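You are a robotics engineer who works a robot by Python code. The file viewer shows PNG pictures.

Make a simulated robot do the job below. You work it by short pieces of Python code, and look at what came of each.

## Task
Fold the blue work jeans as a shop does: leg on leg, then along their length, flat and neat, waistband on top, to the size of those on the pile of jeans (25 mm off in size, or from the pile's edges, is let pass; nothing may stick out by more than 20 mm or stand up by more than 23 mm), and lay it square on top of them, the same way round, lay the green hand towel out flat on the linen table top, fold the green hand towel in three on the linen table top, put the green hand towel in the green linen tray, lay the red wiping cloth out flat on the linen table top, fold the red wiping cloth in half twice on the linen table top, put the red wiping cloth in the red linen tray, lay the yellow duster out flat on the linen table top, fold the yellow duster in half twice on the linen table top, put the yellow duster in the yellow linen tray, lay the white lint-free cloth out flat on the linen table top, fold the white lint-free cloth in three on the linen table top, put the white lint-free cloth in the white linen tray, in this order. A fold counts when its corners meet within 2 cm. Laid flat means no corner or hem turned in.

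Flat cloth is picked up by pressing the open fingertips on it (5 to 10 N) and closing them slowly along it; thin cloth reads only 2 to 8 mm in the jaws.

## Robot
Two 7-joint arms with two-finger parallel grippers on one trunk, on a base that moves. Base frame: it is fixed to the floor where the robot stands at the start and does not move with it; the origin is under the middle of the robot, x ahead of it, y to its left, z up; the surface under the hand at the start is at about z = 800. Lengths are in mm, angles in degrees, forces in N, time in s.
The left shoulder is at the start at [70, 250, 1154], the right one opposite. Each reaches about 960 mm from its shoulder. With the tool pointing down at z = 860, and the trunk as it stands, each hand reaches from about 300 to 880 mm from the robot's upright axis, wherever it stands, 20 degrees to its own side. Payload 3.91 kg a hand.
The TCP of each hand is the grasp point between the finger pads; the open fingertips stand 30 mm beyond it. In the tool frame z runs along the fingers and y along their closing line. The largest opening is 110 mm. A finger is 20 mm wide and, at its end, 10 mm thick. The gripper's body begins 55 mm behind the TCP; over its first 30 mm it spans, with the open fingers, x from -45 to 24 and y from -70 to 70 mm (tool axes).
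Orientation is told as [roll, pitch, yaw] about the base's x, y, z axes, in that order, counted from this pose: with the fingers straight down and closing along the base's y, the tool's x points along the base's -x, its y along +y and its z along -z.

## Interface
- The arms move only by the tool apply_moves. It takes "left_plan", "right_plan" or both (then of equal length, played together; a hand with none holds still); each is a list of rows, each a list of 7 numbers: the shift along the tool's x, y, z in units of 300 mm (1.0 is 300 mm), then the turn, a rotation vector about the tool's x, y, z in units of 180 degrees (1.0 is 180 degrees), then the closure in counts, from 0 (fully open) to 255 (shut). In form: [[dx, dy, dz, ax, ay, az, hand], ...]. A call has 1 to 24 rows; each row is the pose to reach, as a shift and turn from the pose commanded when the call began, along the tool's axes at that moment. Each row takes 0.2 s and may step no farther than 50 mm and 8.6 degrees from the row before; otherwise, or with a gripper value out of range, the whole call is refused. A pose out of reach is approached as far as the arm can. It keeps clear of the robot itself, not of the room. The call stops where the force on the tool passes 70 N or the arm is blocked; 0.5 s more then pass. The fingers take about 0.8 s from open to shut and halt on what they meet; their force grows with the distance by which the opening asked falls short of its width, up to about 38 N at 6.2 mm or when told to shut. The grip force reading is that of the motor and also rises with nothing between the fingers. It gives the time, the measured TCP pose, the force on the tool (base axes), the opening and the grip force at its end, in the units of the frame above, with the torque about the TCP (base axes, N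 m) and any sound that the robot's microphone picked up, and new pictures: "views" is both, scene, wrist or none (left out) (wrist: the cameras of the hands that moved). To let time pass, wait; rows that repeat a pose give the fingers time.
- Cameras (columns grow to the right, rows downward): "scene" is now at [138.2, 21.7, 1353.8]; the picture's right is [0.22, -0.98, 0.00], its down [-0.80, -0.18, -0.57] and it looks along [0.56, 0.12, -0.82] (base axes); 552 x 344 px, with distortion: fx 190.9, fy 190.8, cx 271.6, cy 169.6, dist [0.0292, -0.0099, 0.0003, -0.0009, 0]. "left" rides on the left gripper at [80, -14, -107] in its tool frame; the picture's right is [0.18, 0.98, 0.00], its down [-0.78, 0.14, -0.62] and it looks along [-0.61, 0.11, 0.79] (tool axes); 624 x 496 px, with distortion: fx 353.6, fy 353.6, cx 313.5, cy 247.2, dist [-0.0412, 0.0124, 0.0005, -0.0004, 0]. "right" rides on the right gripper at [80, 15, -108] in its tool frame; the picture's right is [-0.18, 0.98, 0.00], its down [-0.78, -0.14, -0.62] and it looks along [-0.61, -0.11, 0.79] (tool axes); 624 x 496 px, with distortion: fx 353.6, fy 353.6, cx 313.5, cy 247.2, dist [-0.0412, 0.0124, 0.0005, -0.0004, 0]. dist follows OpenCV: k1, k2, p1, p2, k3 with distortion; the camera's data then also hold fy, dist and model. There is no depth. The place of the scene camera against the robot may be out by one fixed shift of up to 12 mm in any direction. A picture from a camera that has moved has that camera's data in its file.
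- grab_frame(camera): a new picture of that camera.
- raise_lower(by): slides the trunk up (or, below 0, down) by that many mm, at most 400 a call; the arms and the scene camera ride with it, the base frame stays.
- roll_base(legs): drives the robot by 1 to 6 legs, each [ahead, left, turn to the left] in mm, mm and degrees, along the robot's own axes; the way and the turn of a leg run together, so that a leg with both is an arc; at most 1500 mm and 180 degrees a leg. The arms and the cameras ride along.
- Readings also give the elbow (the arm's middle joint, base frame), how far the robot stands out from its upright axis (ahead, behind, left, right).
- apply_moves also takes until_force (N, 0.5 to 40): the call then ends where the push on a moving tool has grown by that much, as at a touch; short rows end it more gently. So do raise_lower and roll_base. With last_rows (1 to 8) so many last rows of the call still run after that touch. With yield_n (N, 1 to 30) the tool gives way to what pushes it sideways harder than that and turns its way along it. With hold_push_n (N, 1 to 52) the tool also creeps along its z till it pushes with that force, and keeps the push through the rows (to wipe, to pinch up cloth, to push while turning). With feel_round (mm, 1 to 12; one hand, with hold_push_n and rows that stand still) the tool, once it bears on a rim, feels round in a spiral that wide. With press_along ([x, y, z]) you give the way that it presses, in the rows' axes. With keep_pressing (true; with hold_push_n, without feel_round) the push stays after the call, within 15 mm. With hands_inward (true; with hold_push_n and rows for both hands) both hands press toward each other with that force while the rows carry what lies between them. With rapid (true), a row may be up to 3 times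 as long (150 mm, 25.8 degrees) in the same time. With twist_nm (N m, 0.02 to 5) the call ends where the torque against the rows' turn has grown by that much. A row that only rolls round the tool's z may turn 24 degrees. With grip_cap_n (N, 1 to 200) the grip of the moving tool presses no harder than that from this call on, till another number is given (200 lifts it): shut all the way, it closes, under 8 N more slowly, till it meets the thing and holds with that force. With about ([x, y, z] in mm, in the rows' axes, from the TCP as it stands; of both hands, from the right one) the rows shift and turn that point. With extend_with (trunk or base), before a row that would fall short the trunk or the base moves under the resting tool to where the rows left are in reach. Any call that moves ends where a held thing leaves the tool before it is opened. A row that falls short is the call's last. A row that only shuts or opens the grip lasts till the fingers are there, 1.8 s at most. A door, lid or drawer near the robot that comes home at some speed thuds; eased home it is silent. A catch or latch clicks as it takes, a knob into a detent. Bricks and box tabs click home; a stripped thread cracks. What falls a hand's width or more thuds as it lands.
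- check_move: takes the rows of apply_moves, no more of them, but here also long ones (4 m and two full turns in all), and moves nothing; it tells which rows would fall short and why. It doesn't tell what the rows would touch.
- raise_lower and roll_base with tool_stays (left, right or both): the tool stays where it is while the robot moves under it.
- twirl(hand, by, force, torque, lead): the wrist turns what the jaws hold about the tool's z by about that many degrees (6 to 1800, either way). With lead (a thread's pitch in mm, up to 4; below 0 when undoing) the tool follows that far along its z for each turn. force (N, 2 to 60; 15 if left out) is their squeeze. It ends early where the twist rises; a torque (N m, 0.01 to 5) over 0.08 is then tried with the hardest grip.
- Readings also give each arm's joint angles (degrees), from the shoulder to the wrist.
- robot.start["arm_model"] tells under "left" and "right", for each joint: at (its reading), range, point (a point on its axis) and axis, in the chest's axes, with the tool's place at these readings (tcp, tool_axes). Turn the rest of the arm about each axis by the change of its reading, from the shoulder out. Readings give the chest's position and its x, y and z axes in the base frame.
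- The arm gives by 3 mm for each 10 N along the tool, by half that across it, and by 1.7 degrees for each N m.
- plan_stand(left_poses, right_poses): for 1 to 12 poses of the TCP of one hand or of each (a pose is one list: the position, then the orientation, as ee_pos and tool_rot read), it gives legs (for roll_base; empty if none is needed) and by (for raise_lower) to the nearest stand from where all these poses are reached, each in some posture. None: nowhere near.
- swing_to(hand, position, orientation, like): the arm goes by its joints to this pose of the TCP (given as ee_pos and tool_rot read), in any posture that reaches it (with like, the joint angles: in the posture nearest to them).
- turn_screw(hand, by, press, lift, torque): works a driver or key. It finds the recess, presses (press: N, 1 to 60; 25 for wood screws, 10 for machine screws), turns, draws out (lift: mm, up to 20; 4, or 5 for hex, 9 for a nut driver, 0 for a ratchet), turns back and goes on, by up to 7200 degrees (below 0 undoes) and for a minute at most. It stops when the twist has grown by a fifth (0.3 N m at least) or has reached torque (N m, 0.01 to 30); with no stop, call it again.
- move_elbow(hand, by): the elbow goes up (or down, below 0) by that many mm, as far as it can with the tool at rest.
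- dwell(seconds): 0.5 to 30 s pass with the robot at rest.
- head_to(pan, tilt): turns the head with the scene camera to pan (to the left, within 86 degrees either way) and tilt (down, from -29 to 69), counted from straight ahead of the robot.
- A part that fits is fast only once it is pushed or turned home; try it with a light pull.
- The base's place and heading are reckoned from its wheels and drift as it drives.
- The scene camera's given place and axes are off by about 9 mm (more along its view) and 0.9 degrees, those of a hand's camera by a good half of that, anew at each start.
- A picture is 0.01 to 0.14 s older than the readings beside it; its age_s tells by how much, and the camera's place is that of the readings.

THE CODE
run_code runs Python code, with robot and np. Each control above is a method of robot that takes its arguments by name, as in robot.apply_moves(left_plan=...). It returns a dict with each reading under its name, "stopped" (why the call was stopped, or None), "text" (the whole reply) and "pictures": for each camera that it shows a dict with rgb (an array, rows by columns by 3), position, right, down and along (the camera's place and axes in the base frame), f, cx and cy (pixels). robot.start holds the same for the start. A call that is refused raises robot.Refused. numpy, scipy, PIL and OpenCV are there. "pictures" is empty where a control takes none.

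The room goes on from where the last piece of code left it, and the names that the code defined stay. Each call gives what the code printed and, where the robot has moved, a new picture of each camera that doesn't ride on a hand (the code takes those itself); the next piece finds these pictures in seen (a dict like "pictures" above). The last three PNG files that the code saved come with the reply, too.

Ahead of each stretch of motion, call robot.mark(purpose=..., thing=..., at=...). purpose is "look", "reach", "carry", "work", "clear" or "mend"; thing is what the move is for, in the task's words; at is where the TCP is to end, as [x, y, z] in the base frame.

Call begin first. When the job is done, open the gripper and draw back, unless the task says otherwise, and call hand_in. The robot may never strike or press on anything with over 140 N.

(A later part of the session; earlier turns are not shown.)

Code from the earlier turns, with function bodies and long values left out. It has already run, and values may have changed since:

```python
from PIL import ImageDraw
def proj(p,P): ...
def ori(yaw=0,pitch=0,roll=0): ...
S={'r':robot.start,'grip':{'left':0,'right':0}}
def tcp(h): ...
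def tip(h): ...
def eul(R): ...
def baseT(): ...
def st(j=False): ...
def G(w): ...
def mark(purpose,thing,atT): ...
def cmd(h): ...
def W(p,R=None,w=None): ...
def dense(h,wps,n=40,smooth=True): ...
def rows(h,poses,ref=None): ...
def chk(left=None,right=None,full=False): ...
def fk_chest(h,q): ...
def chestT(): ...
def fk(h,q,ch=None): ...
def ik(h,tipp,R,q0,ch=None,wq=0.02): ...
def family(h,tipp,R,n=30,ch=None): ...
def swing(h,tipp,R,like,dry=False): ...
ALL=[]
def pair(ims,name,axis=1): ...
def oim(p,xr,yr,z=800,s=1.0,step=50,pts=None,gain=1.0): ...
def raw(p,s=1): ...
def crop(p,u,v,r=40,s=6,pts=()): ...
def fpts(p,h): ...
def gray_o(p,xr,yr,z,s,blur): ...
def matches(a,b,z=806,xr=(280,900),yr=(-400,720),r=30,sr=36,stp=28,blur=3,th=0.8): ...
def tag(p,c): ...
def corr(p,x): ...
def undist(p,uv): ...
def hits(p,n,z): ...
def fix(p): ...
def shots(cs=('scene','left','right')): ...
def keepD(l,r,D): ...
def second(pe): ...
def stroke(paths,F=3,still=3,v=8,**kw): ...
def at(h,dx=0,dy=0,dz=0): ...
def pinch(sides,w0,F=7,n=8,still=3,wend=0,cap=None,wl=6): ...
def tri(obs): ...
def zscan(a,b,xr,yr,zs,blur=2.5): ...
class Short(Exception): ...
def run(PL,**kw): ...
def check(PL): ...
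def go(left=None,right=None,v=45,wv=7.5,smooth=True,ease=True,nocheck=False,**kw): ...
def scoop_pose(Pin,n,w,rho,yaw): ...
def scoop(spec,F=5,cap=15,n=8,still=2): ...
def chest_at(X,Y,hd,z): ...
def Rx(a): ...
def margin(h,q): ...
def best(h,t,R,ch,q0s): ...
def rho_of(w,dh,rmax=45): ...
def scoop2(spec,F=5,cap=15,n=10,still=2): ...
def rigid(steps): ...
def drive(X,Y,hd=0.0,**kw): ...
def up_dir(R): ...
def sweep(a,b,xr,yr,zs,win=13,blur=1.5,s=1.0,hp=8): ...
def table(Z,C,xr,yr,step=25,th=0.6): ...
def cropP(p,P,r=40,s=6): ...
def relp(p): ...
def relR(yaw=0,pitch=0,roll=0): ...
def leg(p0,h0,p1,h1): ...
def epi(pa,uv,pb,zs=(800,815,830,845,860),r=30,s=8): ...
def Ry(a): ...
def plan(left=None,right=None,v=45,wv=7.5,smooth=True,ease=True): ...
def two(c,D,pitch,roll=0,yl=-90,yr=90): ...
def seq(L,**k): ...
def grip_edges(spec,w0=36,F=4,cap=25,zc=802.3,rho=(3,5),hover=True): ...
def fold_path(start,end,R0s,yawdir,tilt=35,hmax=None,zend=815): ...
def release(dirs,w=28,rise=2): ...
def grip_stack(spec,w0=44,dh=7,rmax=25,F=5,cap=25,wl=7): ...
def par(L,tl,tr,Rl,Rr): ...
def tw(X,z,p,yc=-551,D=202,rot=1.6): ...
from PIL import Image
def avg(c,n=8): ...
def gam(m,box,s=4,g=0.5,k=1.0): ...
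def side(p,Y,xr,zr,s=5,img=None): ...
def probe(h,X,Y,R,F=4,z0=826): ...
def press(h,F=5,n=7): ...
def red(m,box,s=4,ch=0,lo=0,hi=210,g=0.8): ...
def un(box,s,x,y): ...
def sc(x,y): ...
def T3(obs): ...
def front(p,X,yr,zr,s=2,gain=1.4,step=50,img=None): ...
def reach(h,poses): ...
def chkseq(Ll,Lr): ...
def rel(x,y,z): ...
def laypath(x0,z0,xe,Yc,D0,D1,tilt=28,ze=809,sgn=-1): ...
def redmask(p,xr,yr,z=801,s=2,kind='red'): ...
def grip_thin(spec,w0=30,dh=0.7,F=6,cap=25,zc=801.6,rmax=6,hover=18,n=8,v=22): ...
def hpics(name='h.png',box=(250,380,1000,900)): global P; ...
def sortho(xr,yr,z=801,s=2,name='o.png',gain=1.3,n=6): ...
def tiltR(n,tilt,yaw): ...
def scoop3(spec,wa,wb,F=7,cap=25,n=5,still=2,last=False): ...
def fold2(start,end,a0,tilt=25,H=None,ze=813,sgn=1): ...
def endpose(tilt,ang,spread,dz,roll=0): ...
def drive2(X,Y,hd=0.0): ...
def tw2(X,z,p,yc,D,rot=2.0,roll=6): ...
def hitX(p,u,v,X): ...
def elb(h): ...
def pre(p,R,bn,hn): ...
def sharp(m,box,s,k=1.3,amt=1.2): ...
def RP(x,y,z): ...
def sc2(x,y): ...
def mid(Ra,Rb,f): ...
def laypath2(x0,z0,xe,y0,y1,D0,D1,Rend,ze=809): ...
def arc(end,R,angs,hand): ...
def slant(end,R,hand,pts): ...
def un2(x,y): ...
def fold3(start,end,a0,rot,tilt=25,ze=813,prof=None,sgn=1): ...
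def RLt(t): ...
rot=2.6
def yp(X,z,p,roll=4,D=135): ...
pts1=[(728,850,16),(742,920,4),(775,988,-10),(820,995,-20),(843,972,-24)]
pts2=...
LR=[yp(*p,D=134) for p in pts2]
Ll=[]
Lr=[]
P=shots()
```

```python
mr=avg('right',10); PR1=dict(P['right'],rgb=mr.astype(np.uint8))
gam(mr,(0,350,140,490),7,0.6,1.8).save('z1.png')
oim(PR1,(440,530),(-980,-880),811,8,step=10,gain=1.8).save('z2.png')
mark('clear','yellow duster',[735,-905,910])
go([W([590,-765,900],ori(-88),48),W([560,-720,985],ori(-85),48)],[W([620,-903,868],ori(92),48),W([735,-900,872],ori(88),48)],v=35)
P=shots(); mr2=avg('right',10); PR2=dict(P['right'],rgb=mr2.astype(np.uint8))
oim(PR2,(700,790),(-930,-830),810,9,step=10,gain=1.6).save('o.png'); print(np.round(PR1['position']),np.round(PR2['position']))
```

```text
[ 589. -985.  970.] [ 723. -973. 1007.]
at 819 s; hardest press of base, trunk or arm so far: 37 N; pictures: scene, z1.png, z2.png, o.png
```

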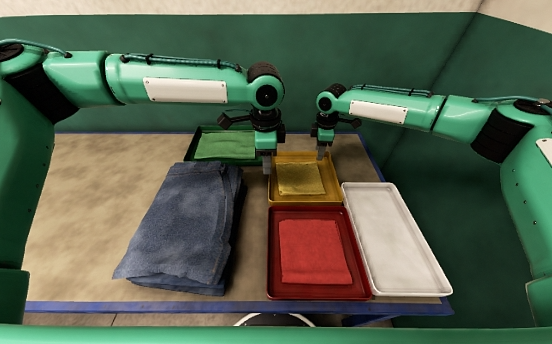

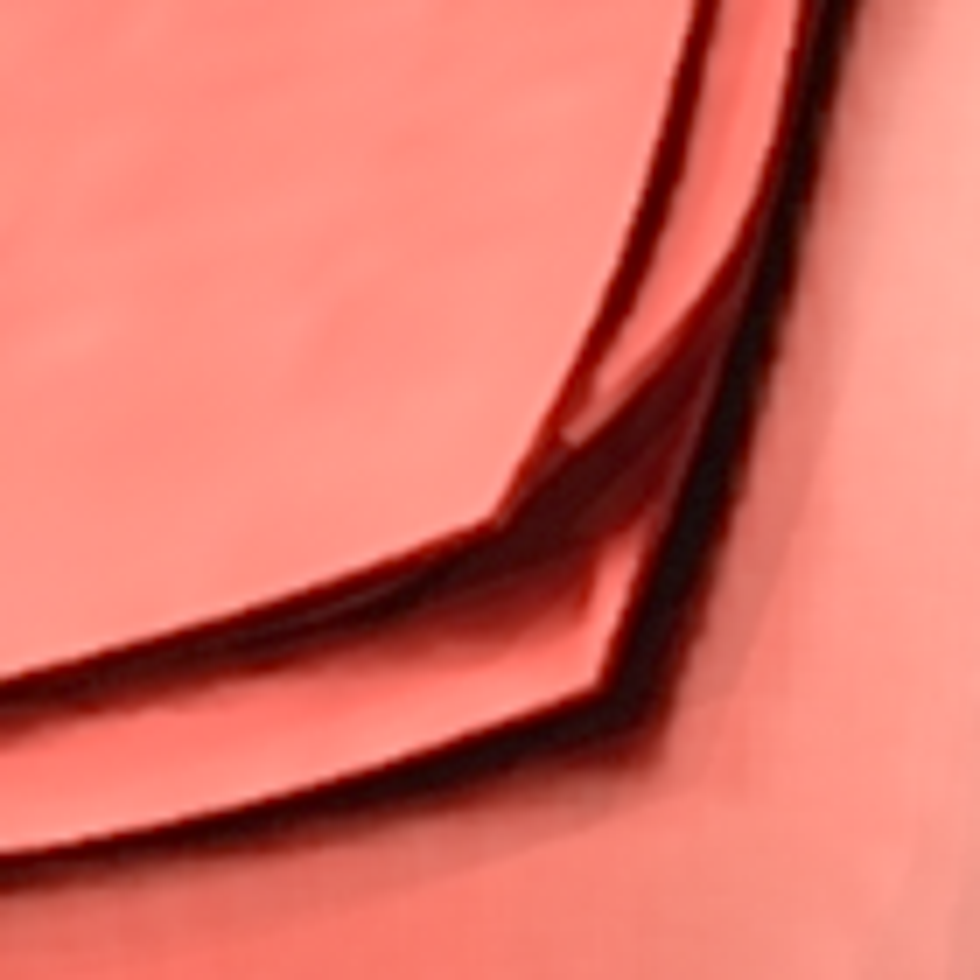

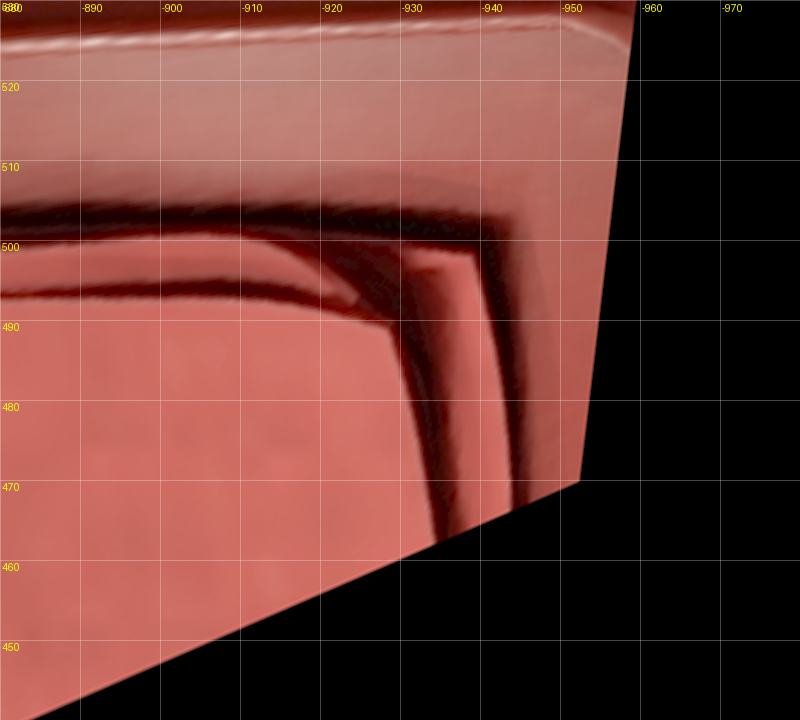

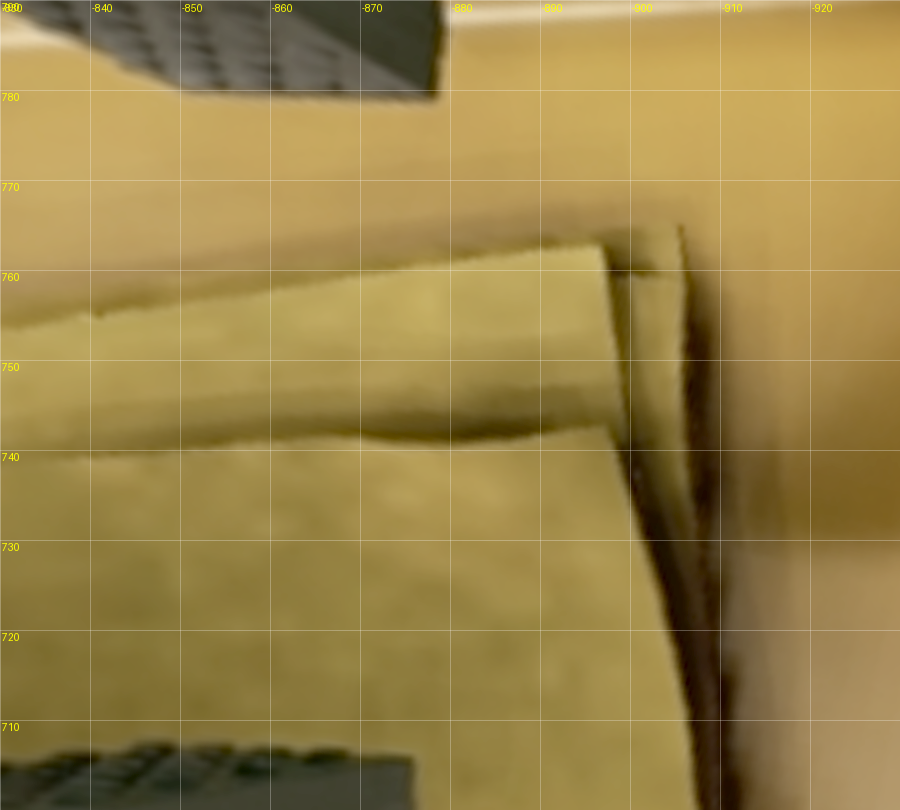

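```python
ims=[]
for p in ALL[-45:]:
    if p['cam']=='scene' or p['position'][1]>-500: continue
    u,v=[float(np.ravel(x)[0]) for x in proj(p,np.array([[494,-933,810.]]))]
    if not(15<u<609 and 10<v<486): continue
    D_=np.linalg.norm(p['position']-[494,-933,810]); r_=int(353*38/D_)
    im=Image.fromarray(np.clip((p['rgb']/255*1.8)**0.55*255,0,255).astype(np.uint8)).crop((int(u-r_),int(v-r_),int(u+r_),int(v+r_))).rotate(180).resize((450,450),Image.BICUBIC)
    if np.asarray(im)[150:300,150:300].reshape(-1,3).mean(0)[0]<1.3*np.asarray(im)[150:300,150:300].reshape(-1,3).mean(0)[1]: continue
    ImageDraw.Draw(im).text((4,4),p['cam']+str(np.round(p['position']).astype(int)),fill=(0,255,255)); ims.append(im)
print(len(ims))
o=Image.new('RGB',(1800,450*((len(ims)+3)//4)))
for i,im in enumerate(ims): o.paste(im,(450*(i%4),450*(i//4)))
o.save('m.png')
```

```text
11
at 819 s; hardest press of base, trunk or arm so far: 37 N; pictures: m.png
```

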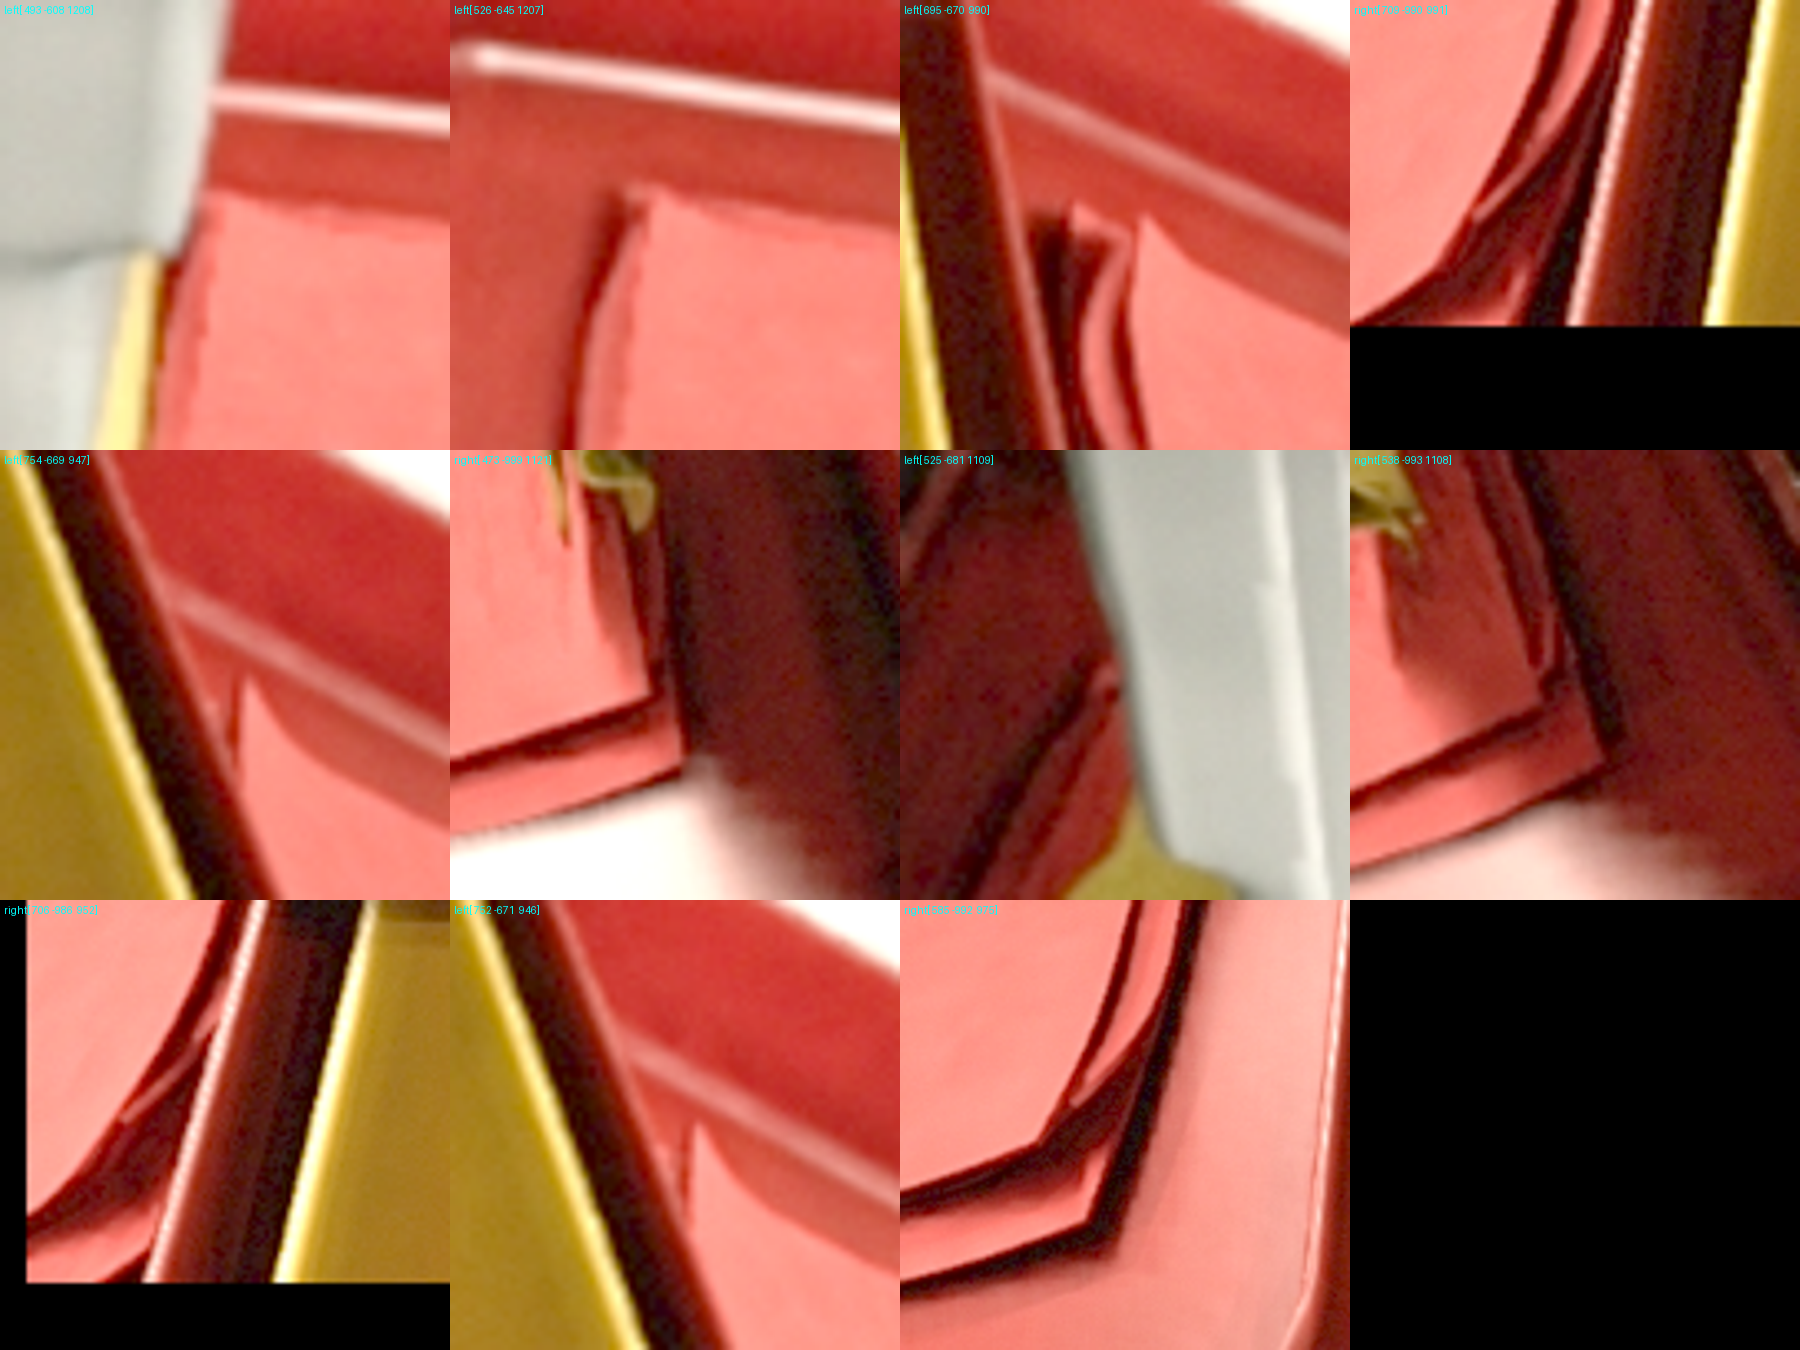

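```python
a=mr[::-1,::-1][370:490,0:130,0]
a=np.clip((a-3)/55,0,1)**0.7*255
Image.fromarray(a.astype(np.uint8)).resize((1170,1080),Image.BICUBIC).save('z1.png')
print(mr[::-1,::-1][445,80:104,0].round()); print(mr[::-1,::-1][450:475,50,0].round())
```

```text
[162. 163. 164. 165. 156. 107.  57.  31.  14.   8.   6.   7.   8.  10.
  15.  22.  32.  47.  71.  93. 103. 108. 111. 112.]
[143. 151. 160. 166. 170. 174. 176. 176. 169. 136.  74.  26.  10.   8.
  10.  15.  26.  38.  50.  63.  81. 101. 111. 115. 118.]
at 819 s; hardest press of base, trunk or arm so far: 37 N; pictures: z1.png
```

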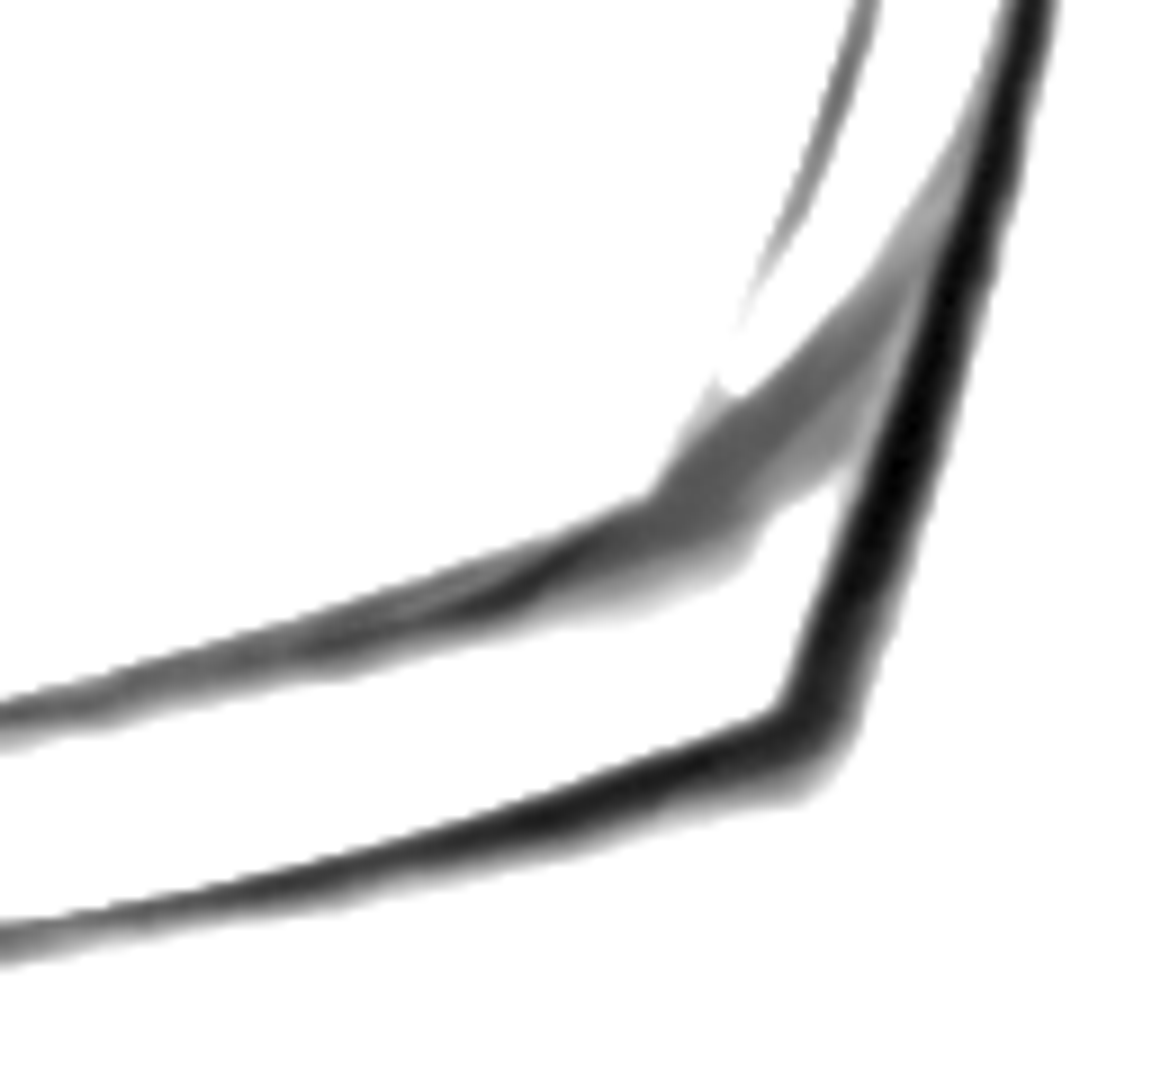

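```python
mark('mend','yellow duster',[722,-873,840])
yawR=93; nR=np.array([np.sin(np.radians(yawR)),-np.cos(np.radians(yawR))]); w0=28; dh=-0.3
tR,RR=scoop_pose([721,-873,814],nR,w0,rho_of(w0,dh),yawR)
Ll=[W([660,-745,930],ori(-87),20),W([730,-765,862],ori(-87),0),W([737,-767,815],ori(-87),0)]
Lr=[W([735,-890,866],ori(90),38),W(tR+[0,0,26],RR,w0),W(tR,RR,w0)]
go(Ll,Lr,v=28)
r=run({'left':[(*cmd('left'),255)]*6},hold_push_n=5,keep_pressing=True)
st(); hpics('h0.png')
```

```text
L tip [ 736.9 -768.5  808.3] ypr [-86.6   0.1  -0.2] F [ 1.5 -0.2  5.6] w 0.0 gf 9.1 
R tip [ 737.2 -875.2  813. ] ypr [93.3  0.  -1. ] F [ 0.1 -0.   0.5] w 27.6 gf 0.0 
["left joints allow a turn about the tool's z of: [130.0, -140.0]", 'hardest press of base, trunk or arm so far: 37 N', 'stops so far: 1']
at 823 s; hardest press of base, trunk or arm so far: 37 N; pictures: scene, h0.png
```

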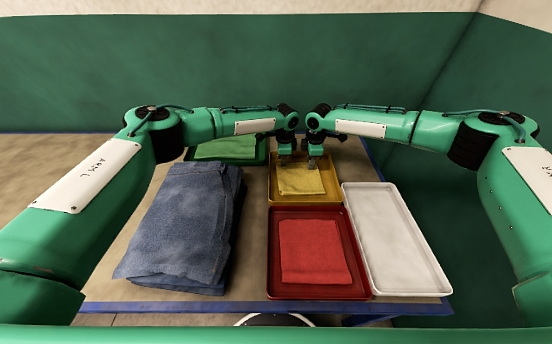

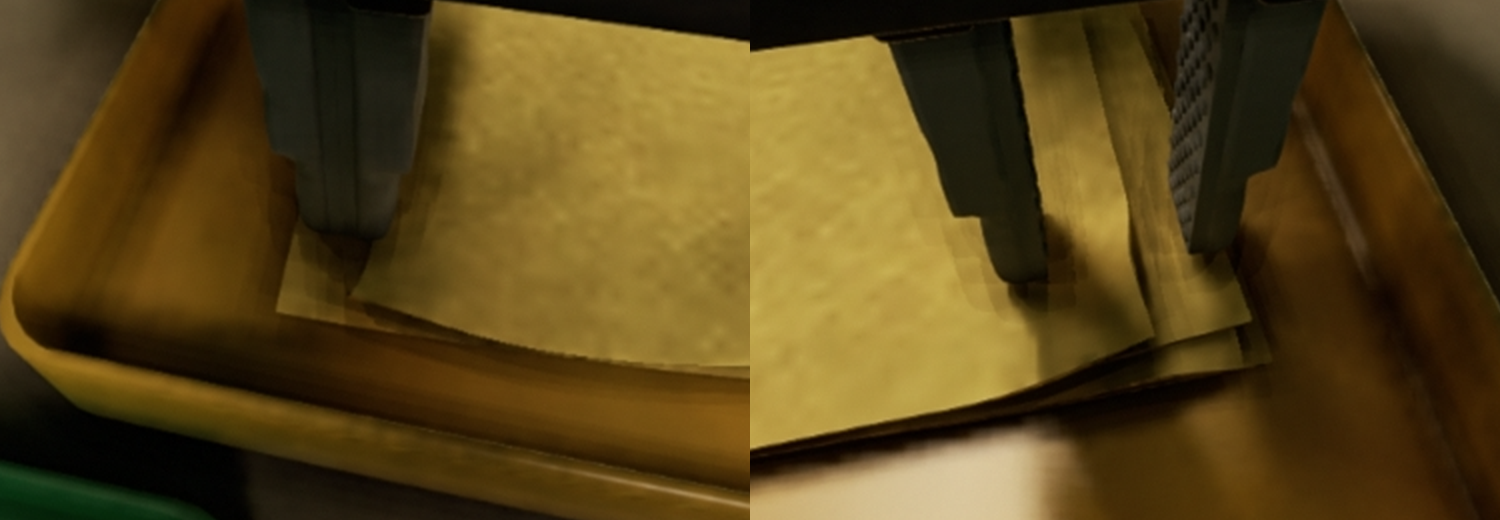

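```python
scoop3({'right':(nR,dh,14,yawR)},w0,0,F=4,n=5,still=3,last=True)
st(); hpics('h0.png')
assert S['r']['right_gripper_width']>0.9
t0=tip('right')
go(None,[W(t0+[1,0,7],tiltR(nR,3,yawR)),W(t0+[10,-2,8],tiltR(nR,6,yawR)),W(t0+[17,-4,7],tiltR(nR,6,yawR))],v=6,wv=4)
st(); hpics()
oim(P['right'],(640,790),(-930,-810),810,6,step=10,gain=1.6).save('o.png')
```

```text
L tip [ 737.8 -768.2  808.1] ypr [-86.6   0.1  -0.3] F [-0.5 -0.7  4.3] w 0.0 gf 9.1 
R tip [ 724.1 -873.4  808.2] ypr [92.5  0.  -1.7] F [0.3 1.2 3.7] w 2.1 gf 22.8 
["right joints allow a turn about the tool's z of: [150.0, -130.0]", 'hardest press of base, trunk or arm so far: 37 N', 'stops so far: 1']
L tip [ 738.  -768.7  808.1] ypr [-86.7  -0.1  -0.2] F [ 0.5 -3.2  5.8] w 0.0 gf 9.0 
R tip [ 739.7 -877.9  815. ] ypr [93.2 -0.1  6. ] F [-0.8  3.2  0.1] w 1.8 gf 23.0 
["right joints allow a turn about the tool's z of: [130.0, -120.0]", 'hardest press of base, trunk or arm so far: 37 N', 'stops so far: 1']
at 827 s; hardest press of base, trunk or arm so far: 37 N; pictures: scene, h0.png, h.png, o.png
```

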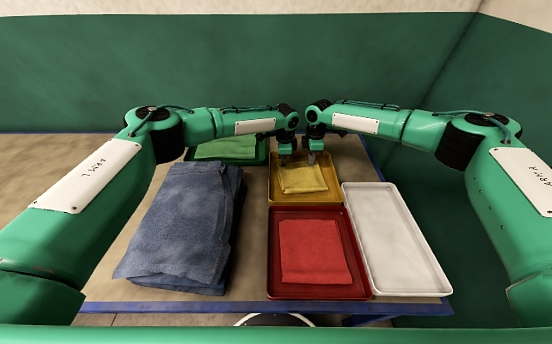

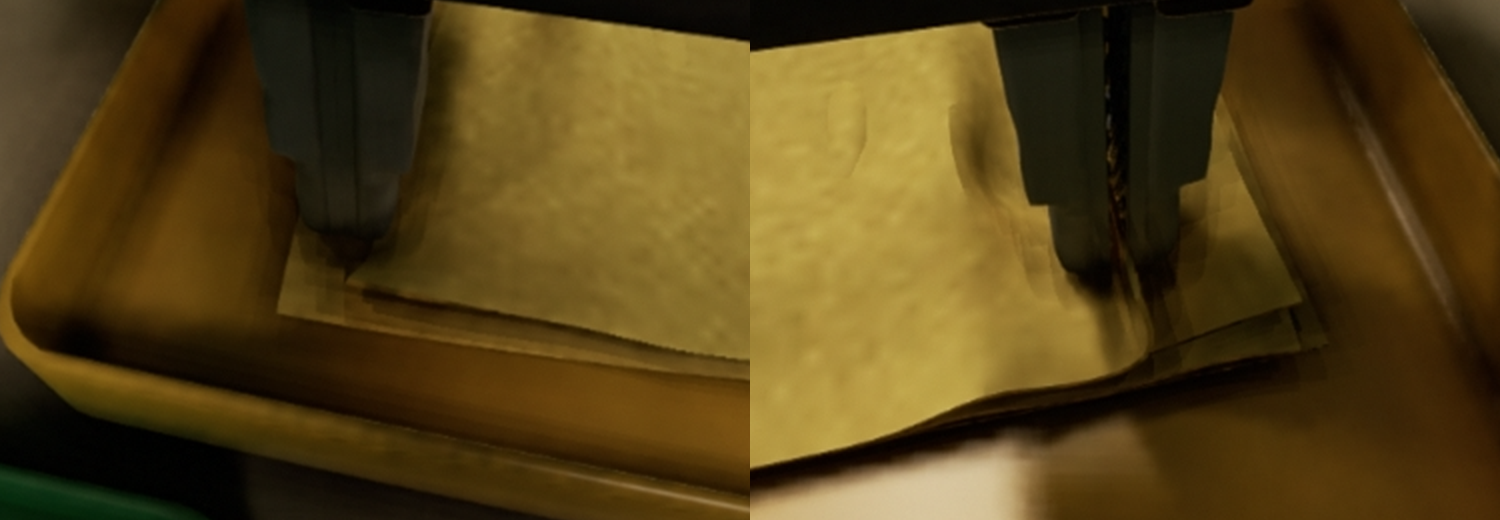

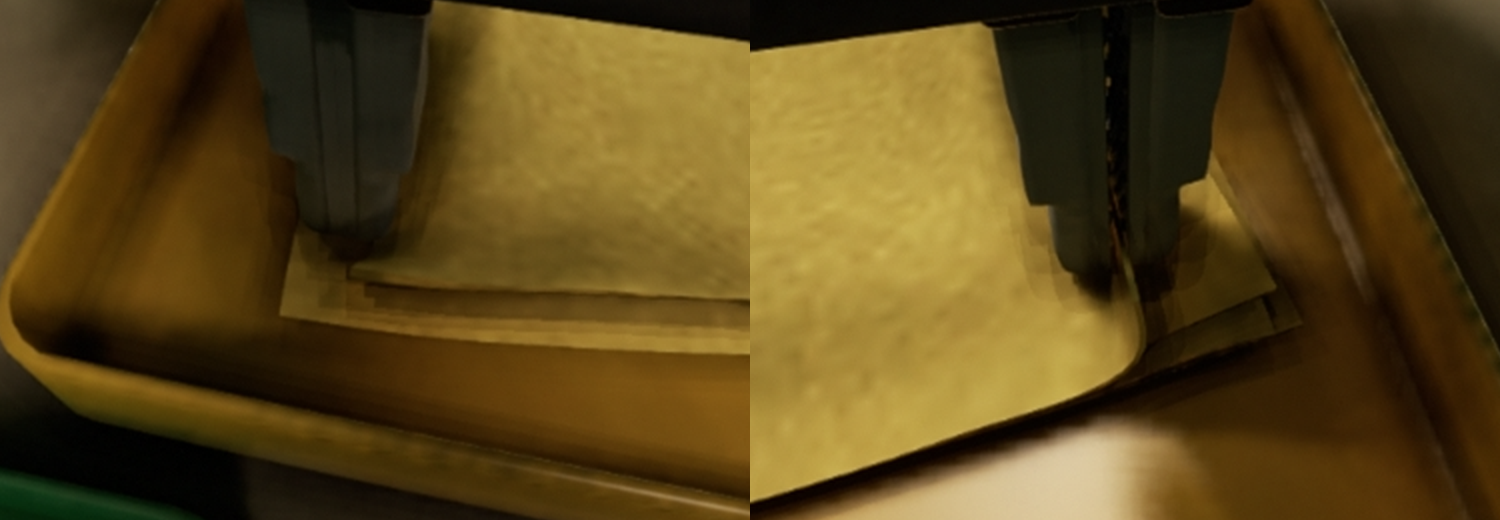

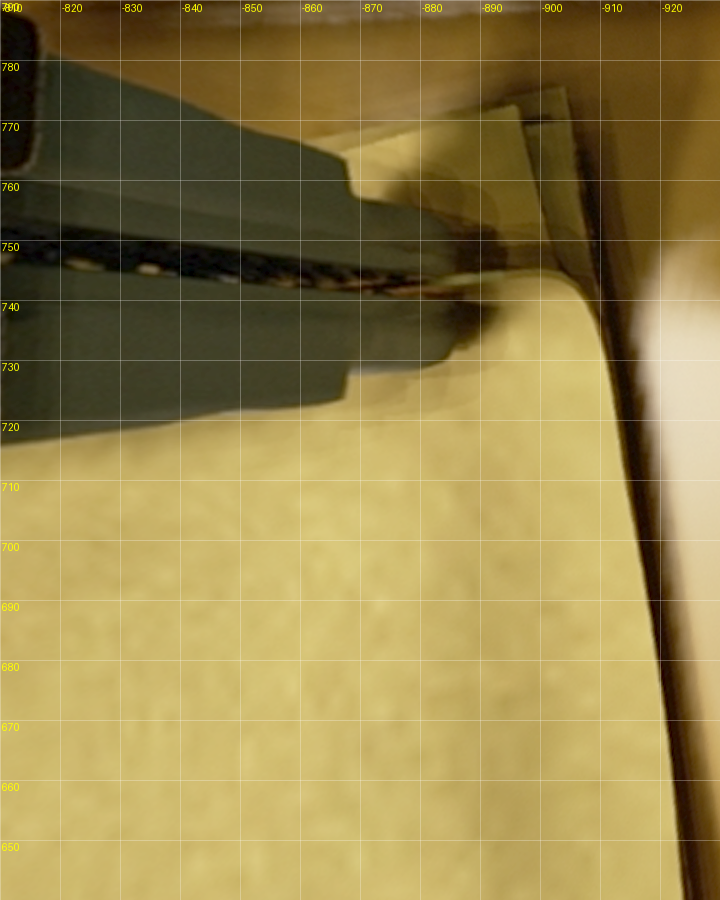

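```python
t0=tip('right')
go(None,[W([742,-875.5,814],tiltR(nR,3,yawR)),W([742.5,-875.5,810.5],tiltR(nR,-2,yawR))],v=6,wv=4)
Pin=at('right')-np.r_[nR,0]*1.0
L=[]
for w,rho,dz in [(8,-5,0),(18,-9,0),(25,-11,0),(25,-11,0)]:
    t,R=scoop_pose(Pin+[0,0,dz],nR,w,rho,yawR); L.append((t-30*R[:,2],R,G(w)))
run({'right':L})
st(); hpics()
mr=avg('right',8); q=dict(P['right']); q['rgb']=mr.astype(np.uint8); oim(q,(700,790),(-930,-830),810,9,step=10,gain=1.7).save('o.png'); print(np.round(q['position']))
```

```text
L tip [ 738.1 -768.2  808. ] ypr [-86.7   0.   -0.2] F [ 0.3 -1.3  5.9] w 0.0 gf 9.1 
R tip [ 753.5 -876.2  813. ] ypr [ 92.8   0.3 -11.1] F [-0.3 -0.1  1.1] w 24.8 gf 0.2 
["right joints allow a turn about the tool's z of: [150.0, -140.0]", 'hardest press of base, trunk or arm so far: 37 N', 'stops so far: 1']
[ 722. -951.  942.]
at 830 s; hardest press of base, trunk or arm so far: 37 N; pictures: scene, h.png, o.png
```

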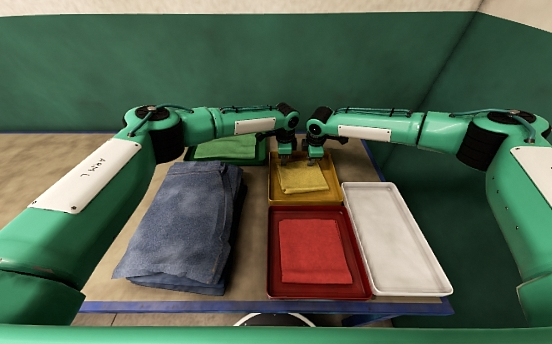

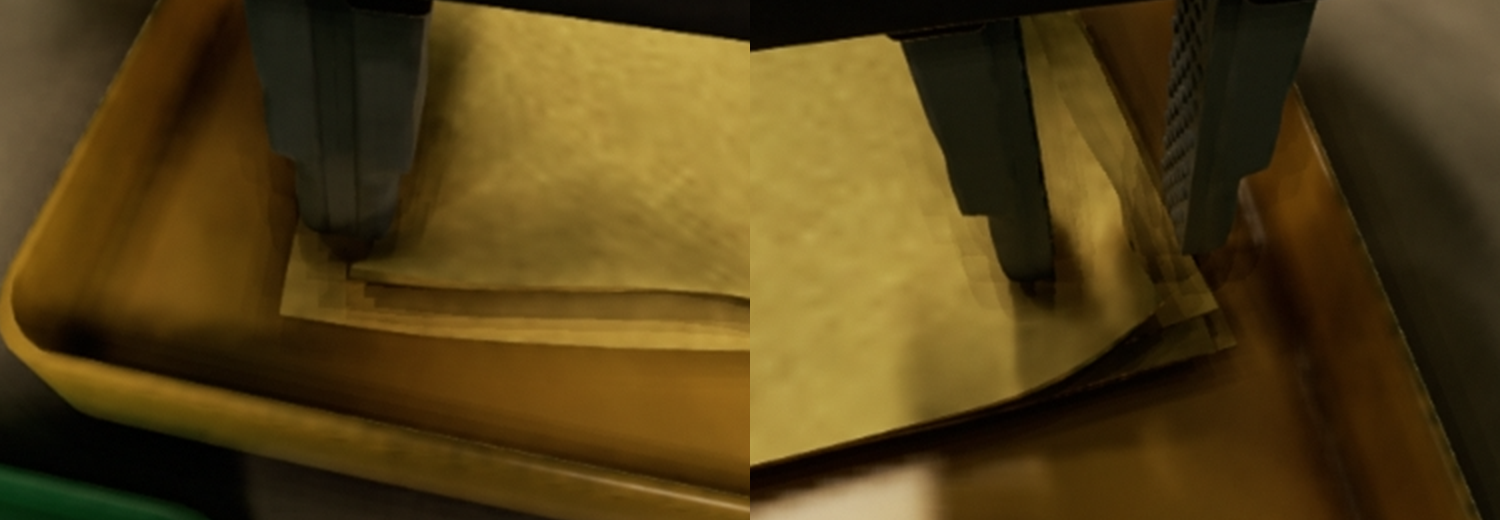

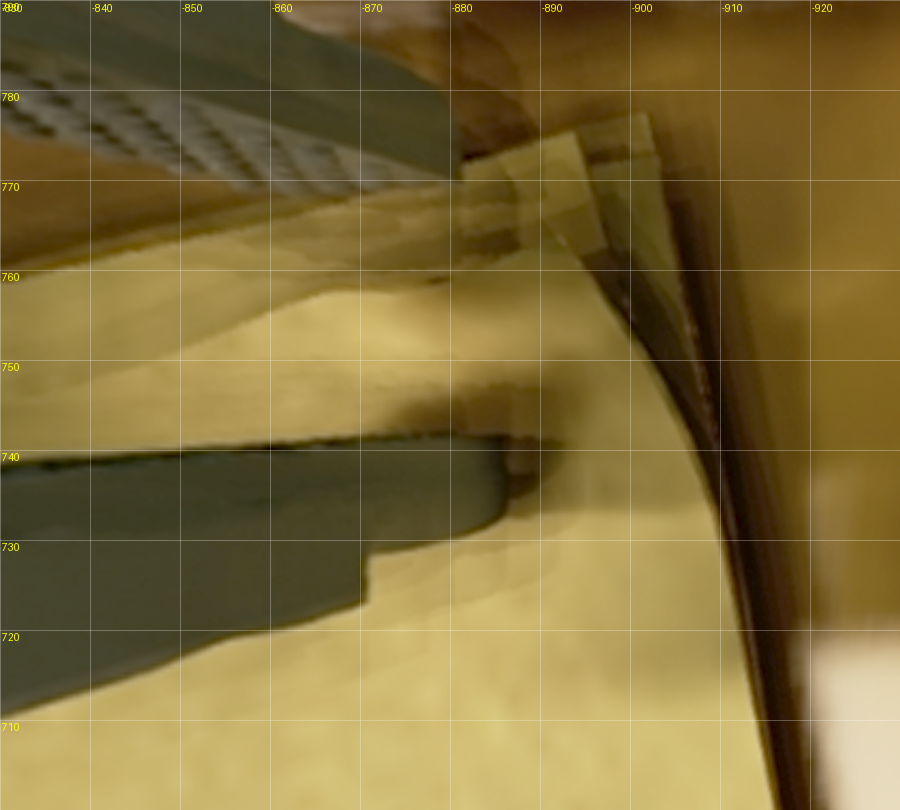

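```python
mark('work','yellow duster',[751,-886,840])
go(None,[W(at('right',-1,0,16),tiltR(nR,-5,yawR),16),W([749,-885,828],ori(yawR),0),W([751,-886,812],ori(yawR),0)],v=12)
press('right',F=6,n=8)
tr=at('right'); tl=at('left')
mark('clear','yellow duster',[745,-897,900])
go([W(tl+[0,0,20],None,0),W([715,-748,872],ori(-87),46)],[W(tr+[0,0,20],None,0),W([745,-897,870],ori(88),48)],v=22)
P=shots(); mr=avg('right',8); ml=avg('left',8)
pair([oim(dict(P['left'],rgb=ml.astype(np.uint8)),(570,790),(-830,-710),809,5,step=10,gain=1.6),oim(dict(P['right'],rgb=mr.astype(np.uint8)),(570,790),(-950,-820),809,5,step=10,gain=1.6)],'o.png'); print(np.round(P['left']['position']),np.round(P['right']['position']))
```

```text
right tip [ 753.17 -885.96  808.2 ] F [-0.8  0.2  5.3]
L tip [ 738.2 -767.9  808. ] ypr [-86.6   0.1  -0.2] F [-0.2  0.   5.3] w 0.0 gf 8.8 
R tip [ 753.2 -886.   808.2] ypr [93.1 -0.1  0.2] F [-0.7  0.3  5.3] w 0.0 gf 8.9 
["right joints allow a turn about the tool's z of: [140.0, -120.0]", 'hardest press of base, trunk or arm so far: 37 N', 'stops so far: 1']
[ 687. -664. 1011.] [ 731. -968. 1001.]
at 834 s; hardest press of base, trunk or arm so far: 37 N; pictures: scene, o.png
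```

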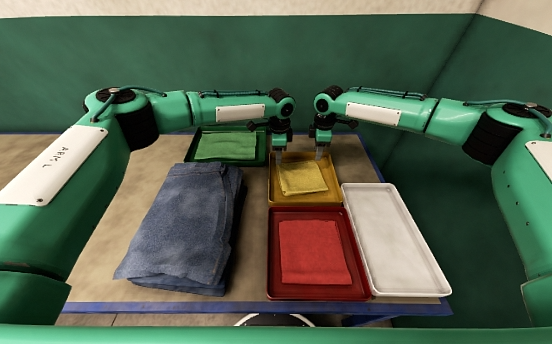

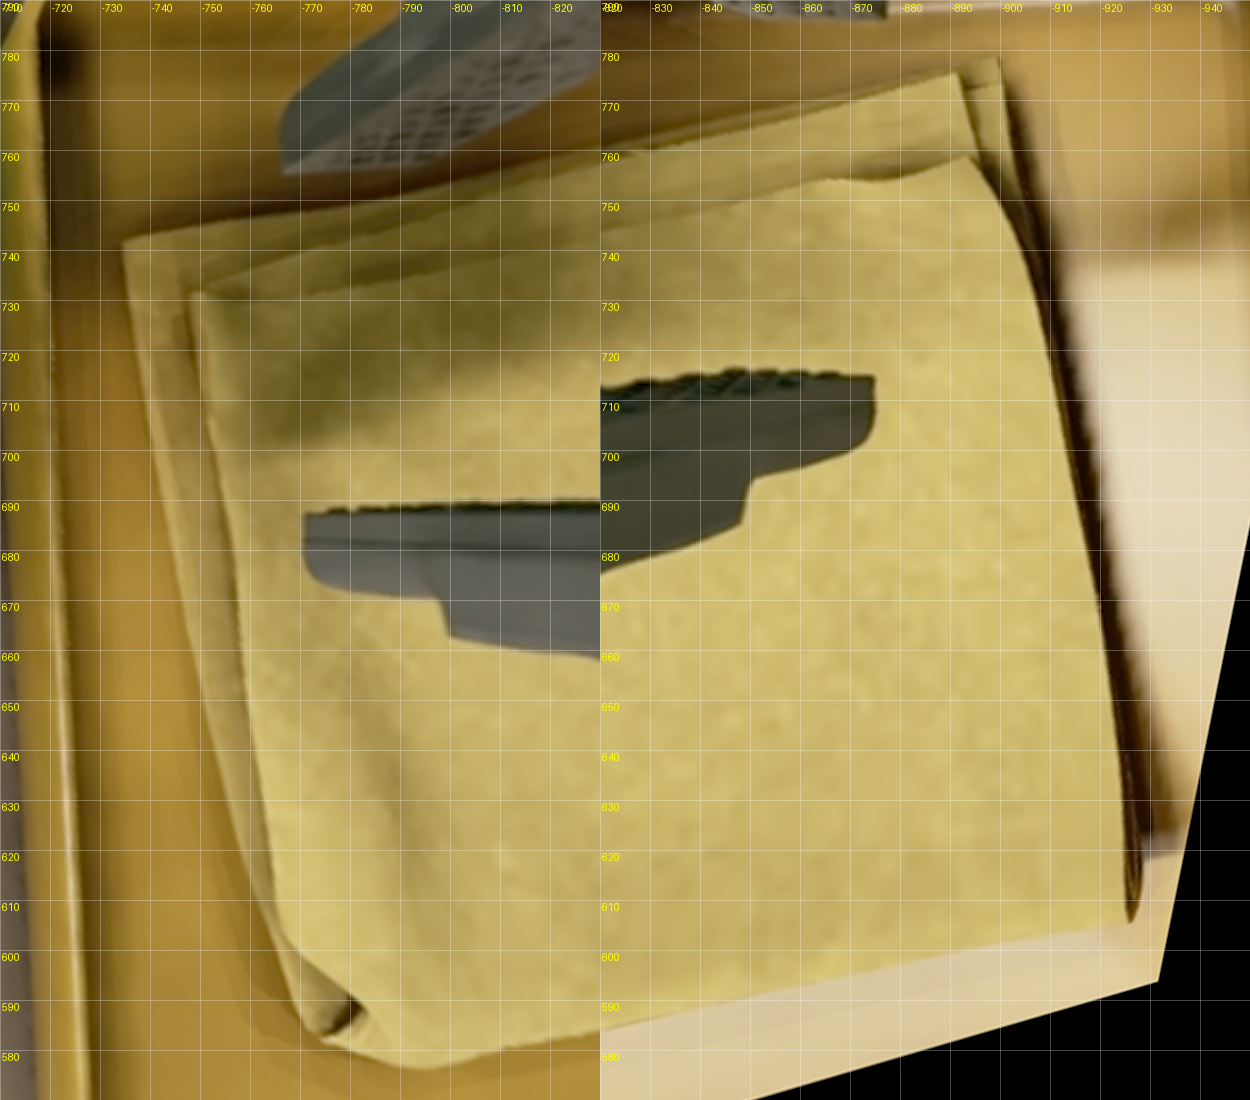

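```python
mark('mend','yellow duster',[744,-891,840])
go(None,[W([732,-893,835],ori(92),0),W([728,-892,812],ori(93),0)],v=20)
stroke({'right':[W([744,-891,811.5],ori(93),0)]},F=3,still=4,v=3)
st(); hpics(box=(250,300,1100,900))
tr=at('right')
go(None,[W(tr+[0,0,20],None,0),W([752,-897,872],ori(88),48)],v=22)
P=shots(); mr=avg('right',8); ml=avg('left',8)
pair([oim(dict(P['left'],rgb=ml.astype(np.uint8)),(580,800),(-830,-710),809,5,step=10,gain=1.6),oim(dict(P['right'],rgb=mr.astype(np.uint8)),(580,800),(-950,-820),809,5,step=10,gain=1.6)],'o.png'); print(np.round(P['left']['position']),np.round(P['right']['position']))
gam(mr,(260,270,400,390),7,0.7,1.7).save('z1.png')
```

```text
L tip [ 713.1 -747.6  870.7] ypr [-86.9   0.2   0. ] F [ 0.2 -0.5  1.2] w 46.2 gf 0.1 
R tip [ 743.  -891.   808.4] ypr [93.1  0.   0.2] F [-0.7  0.8  1.8] w 0.1 gf 0.0 
["right joints allow a turn about the tool's z of: [210.0, -130.0]", 'hardest press of base, trunk or arm so far: 37 N', 'stops so far: 1']
[ 688. -664. 1011.] [ 741. -970. 1004.]
at 839 s; hardest press of base, trunk or arm so far: 37 N; pictures: scene, h.png, o.png, z1.png
```

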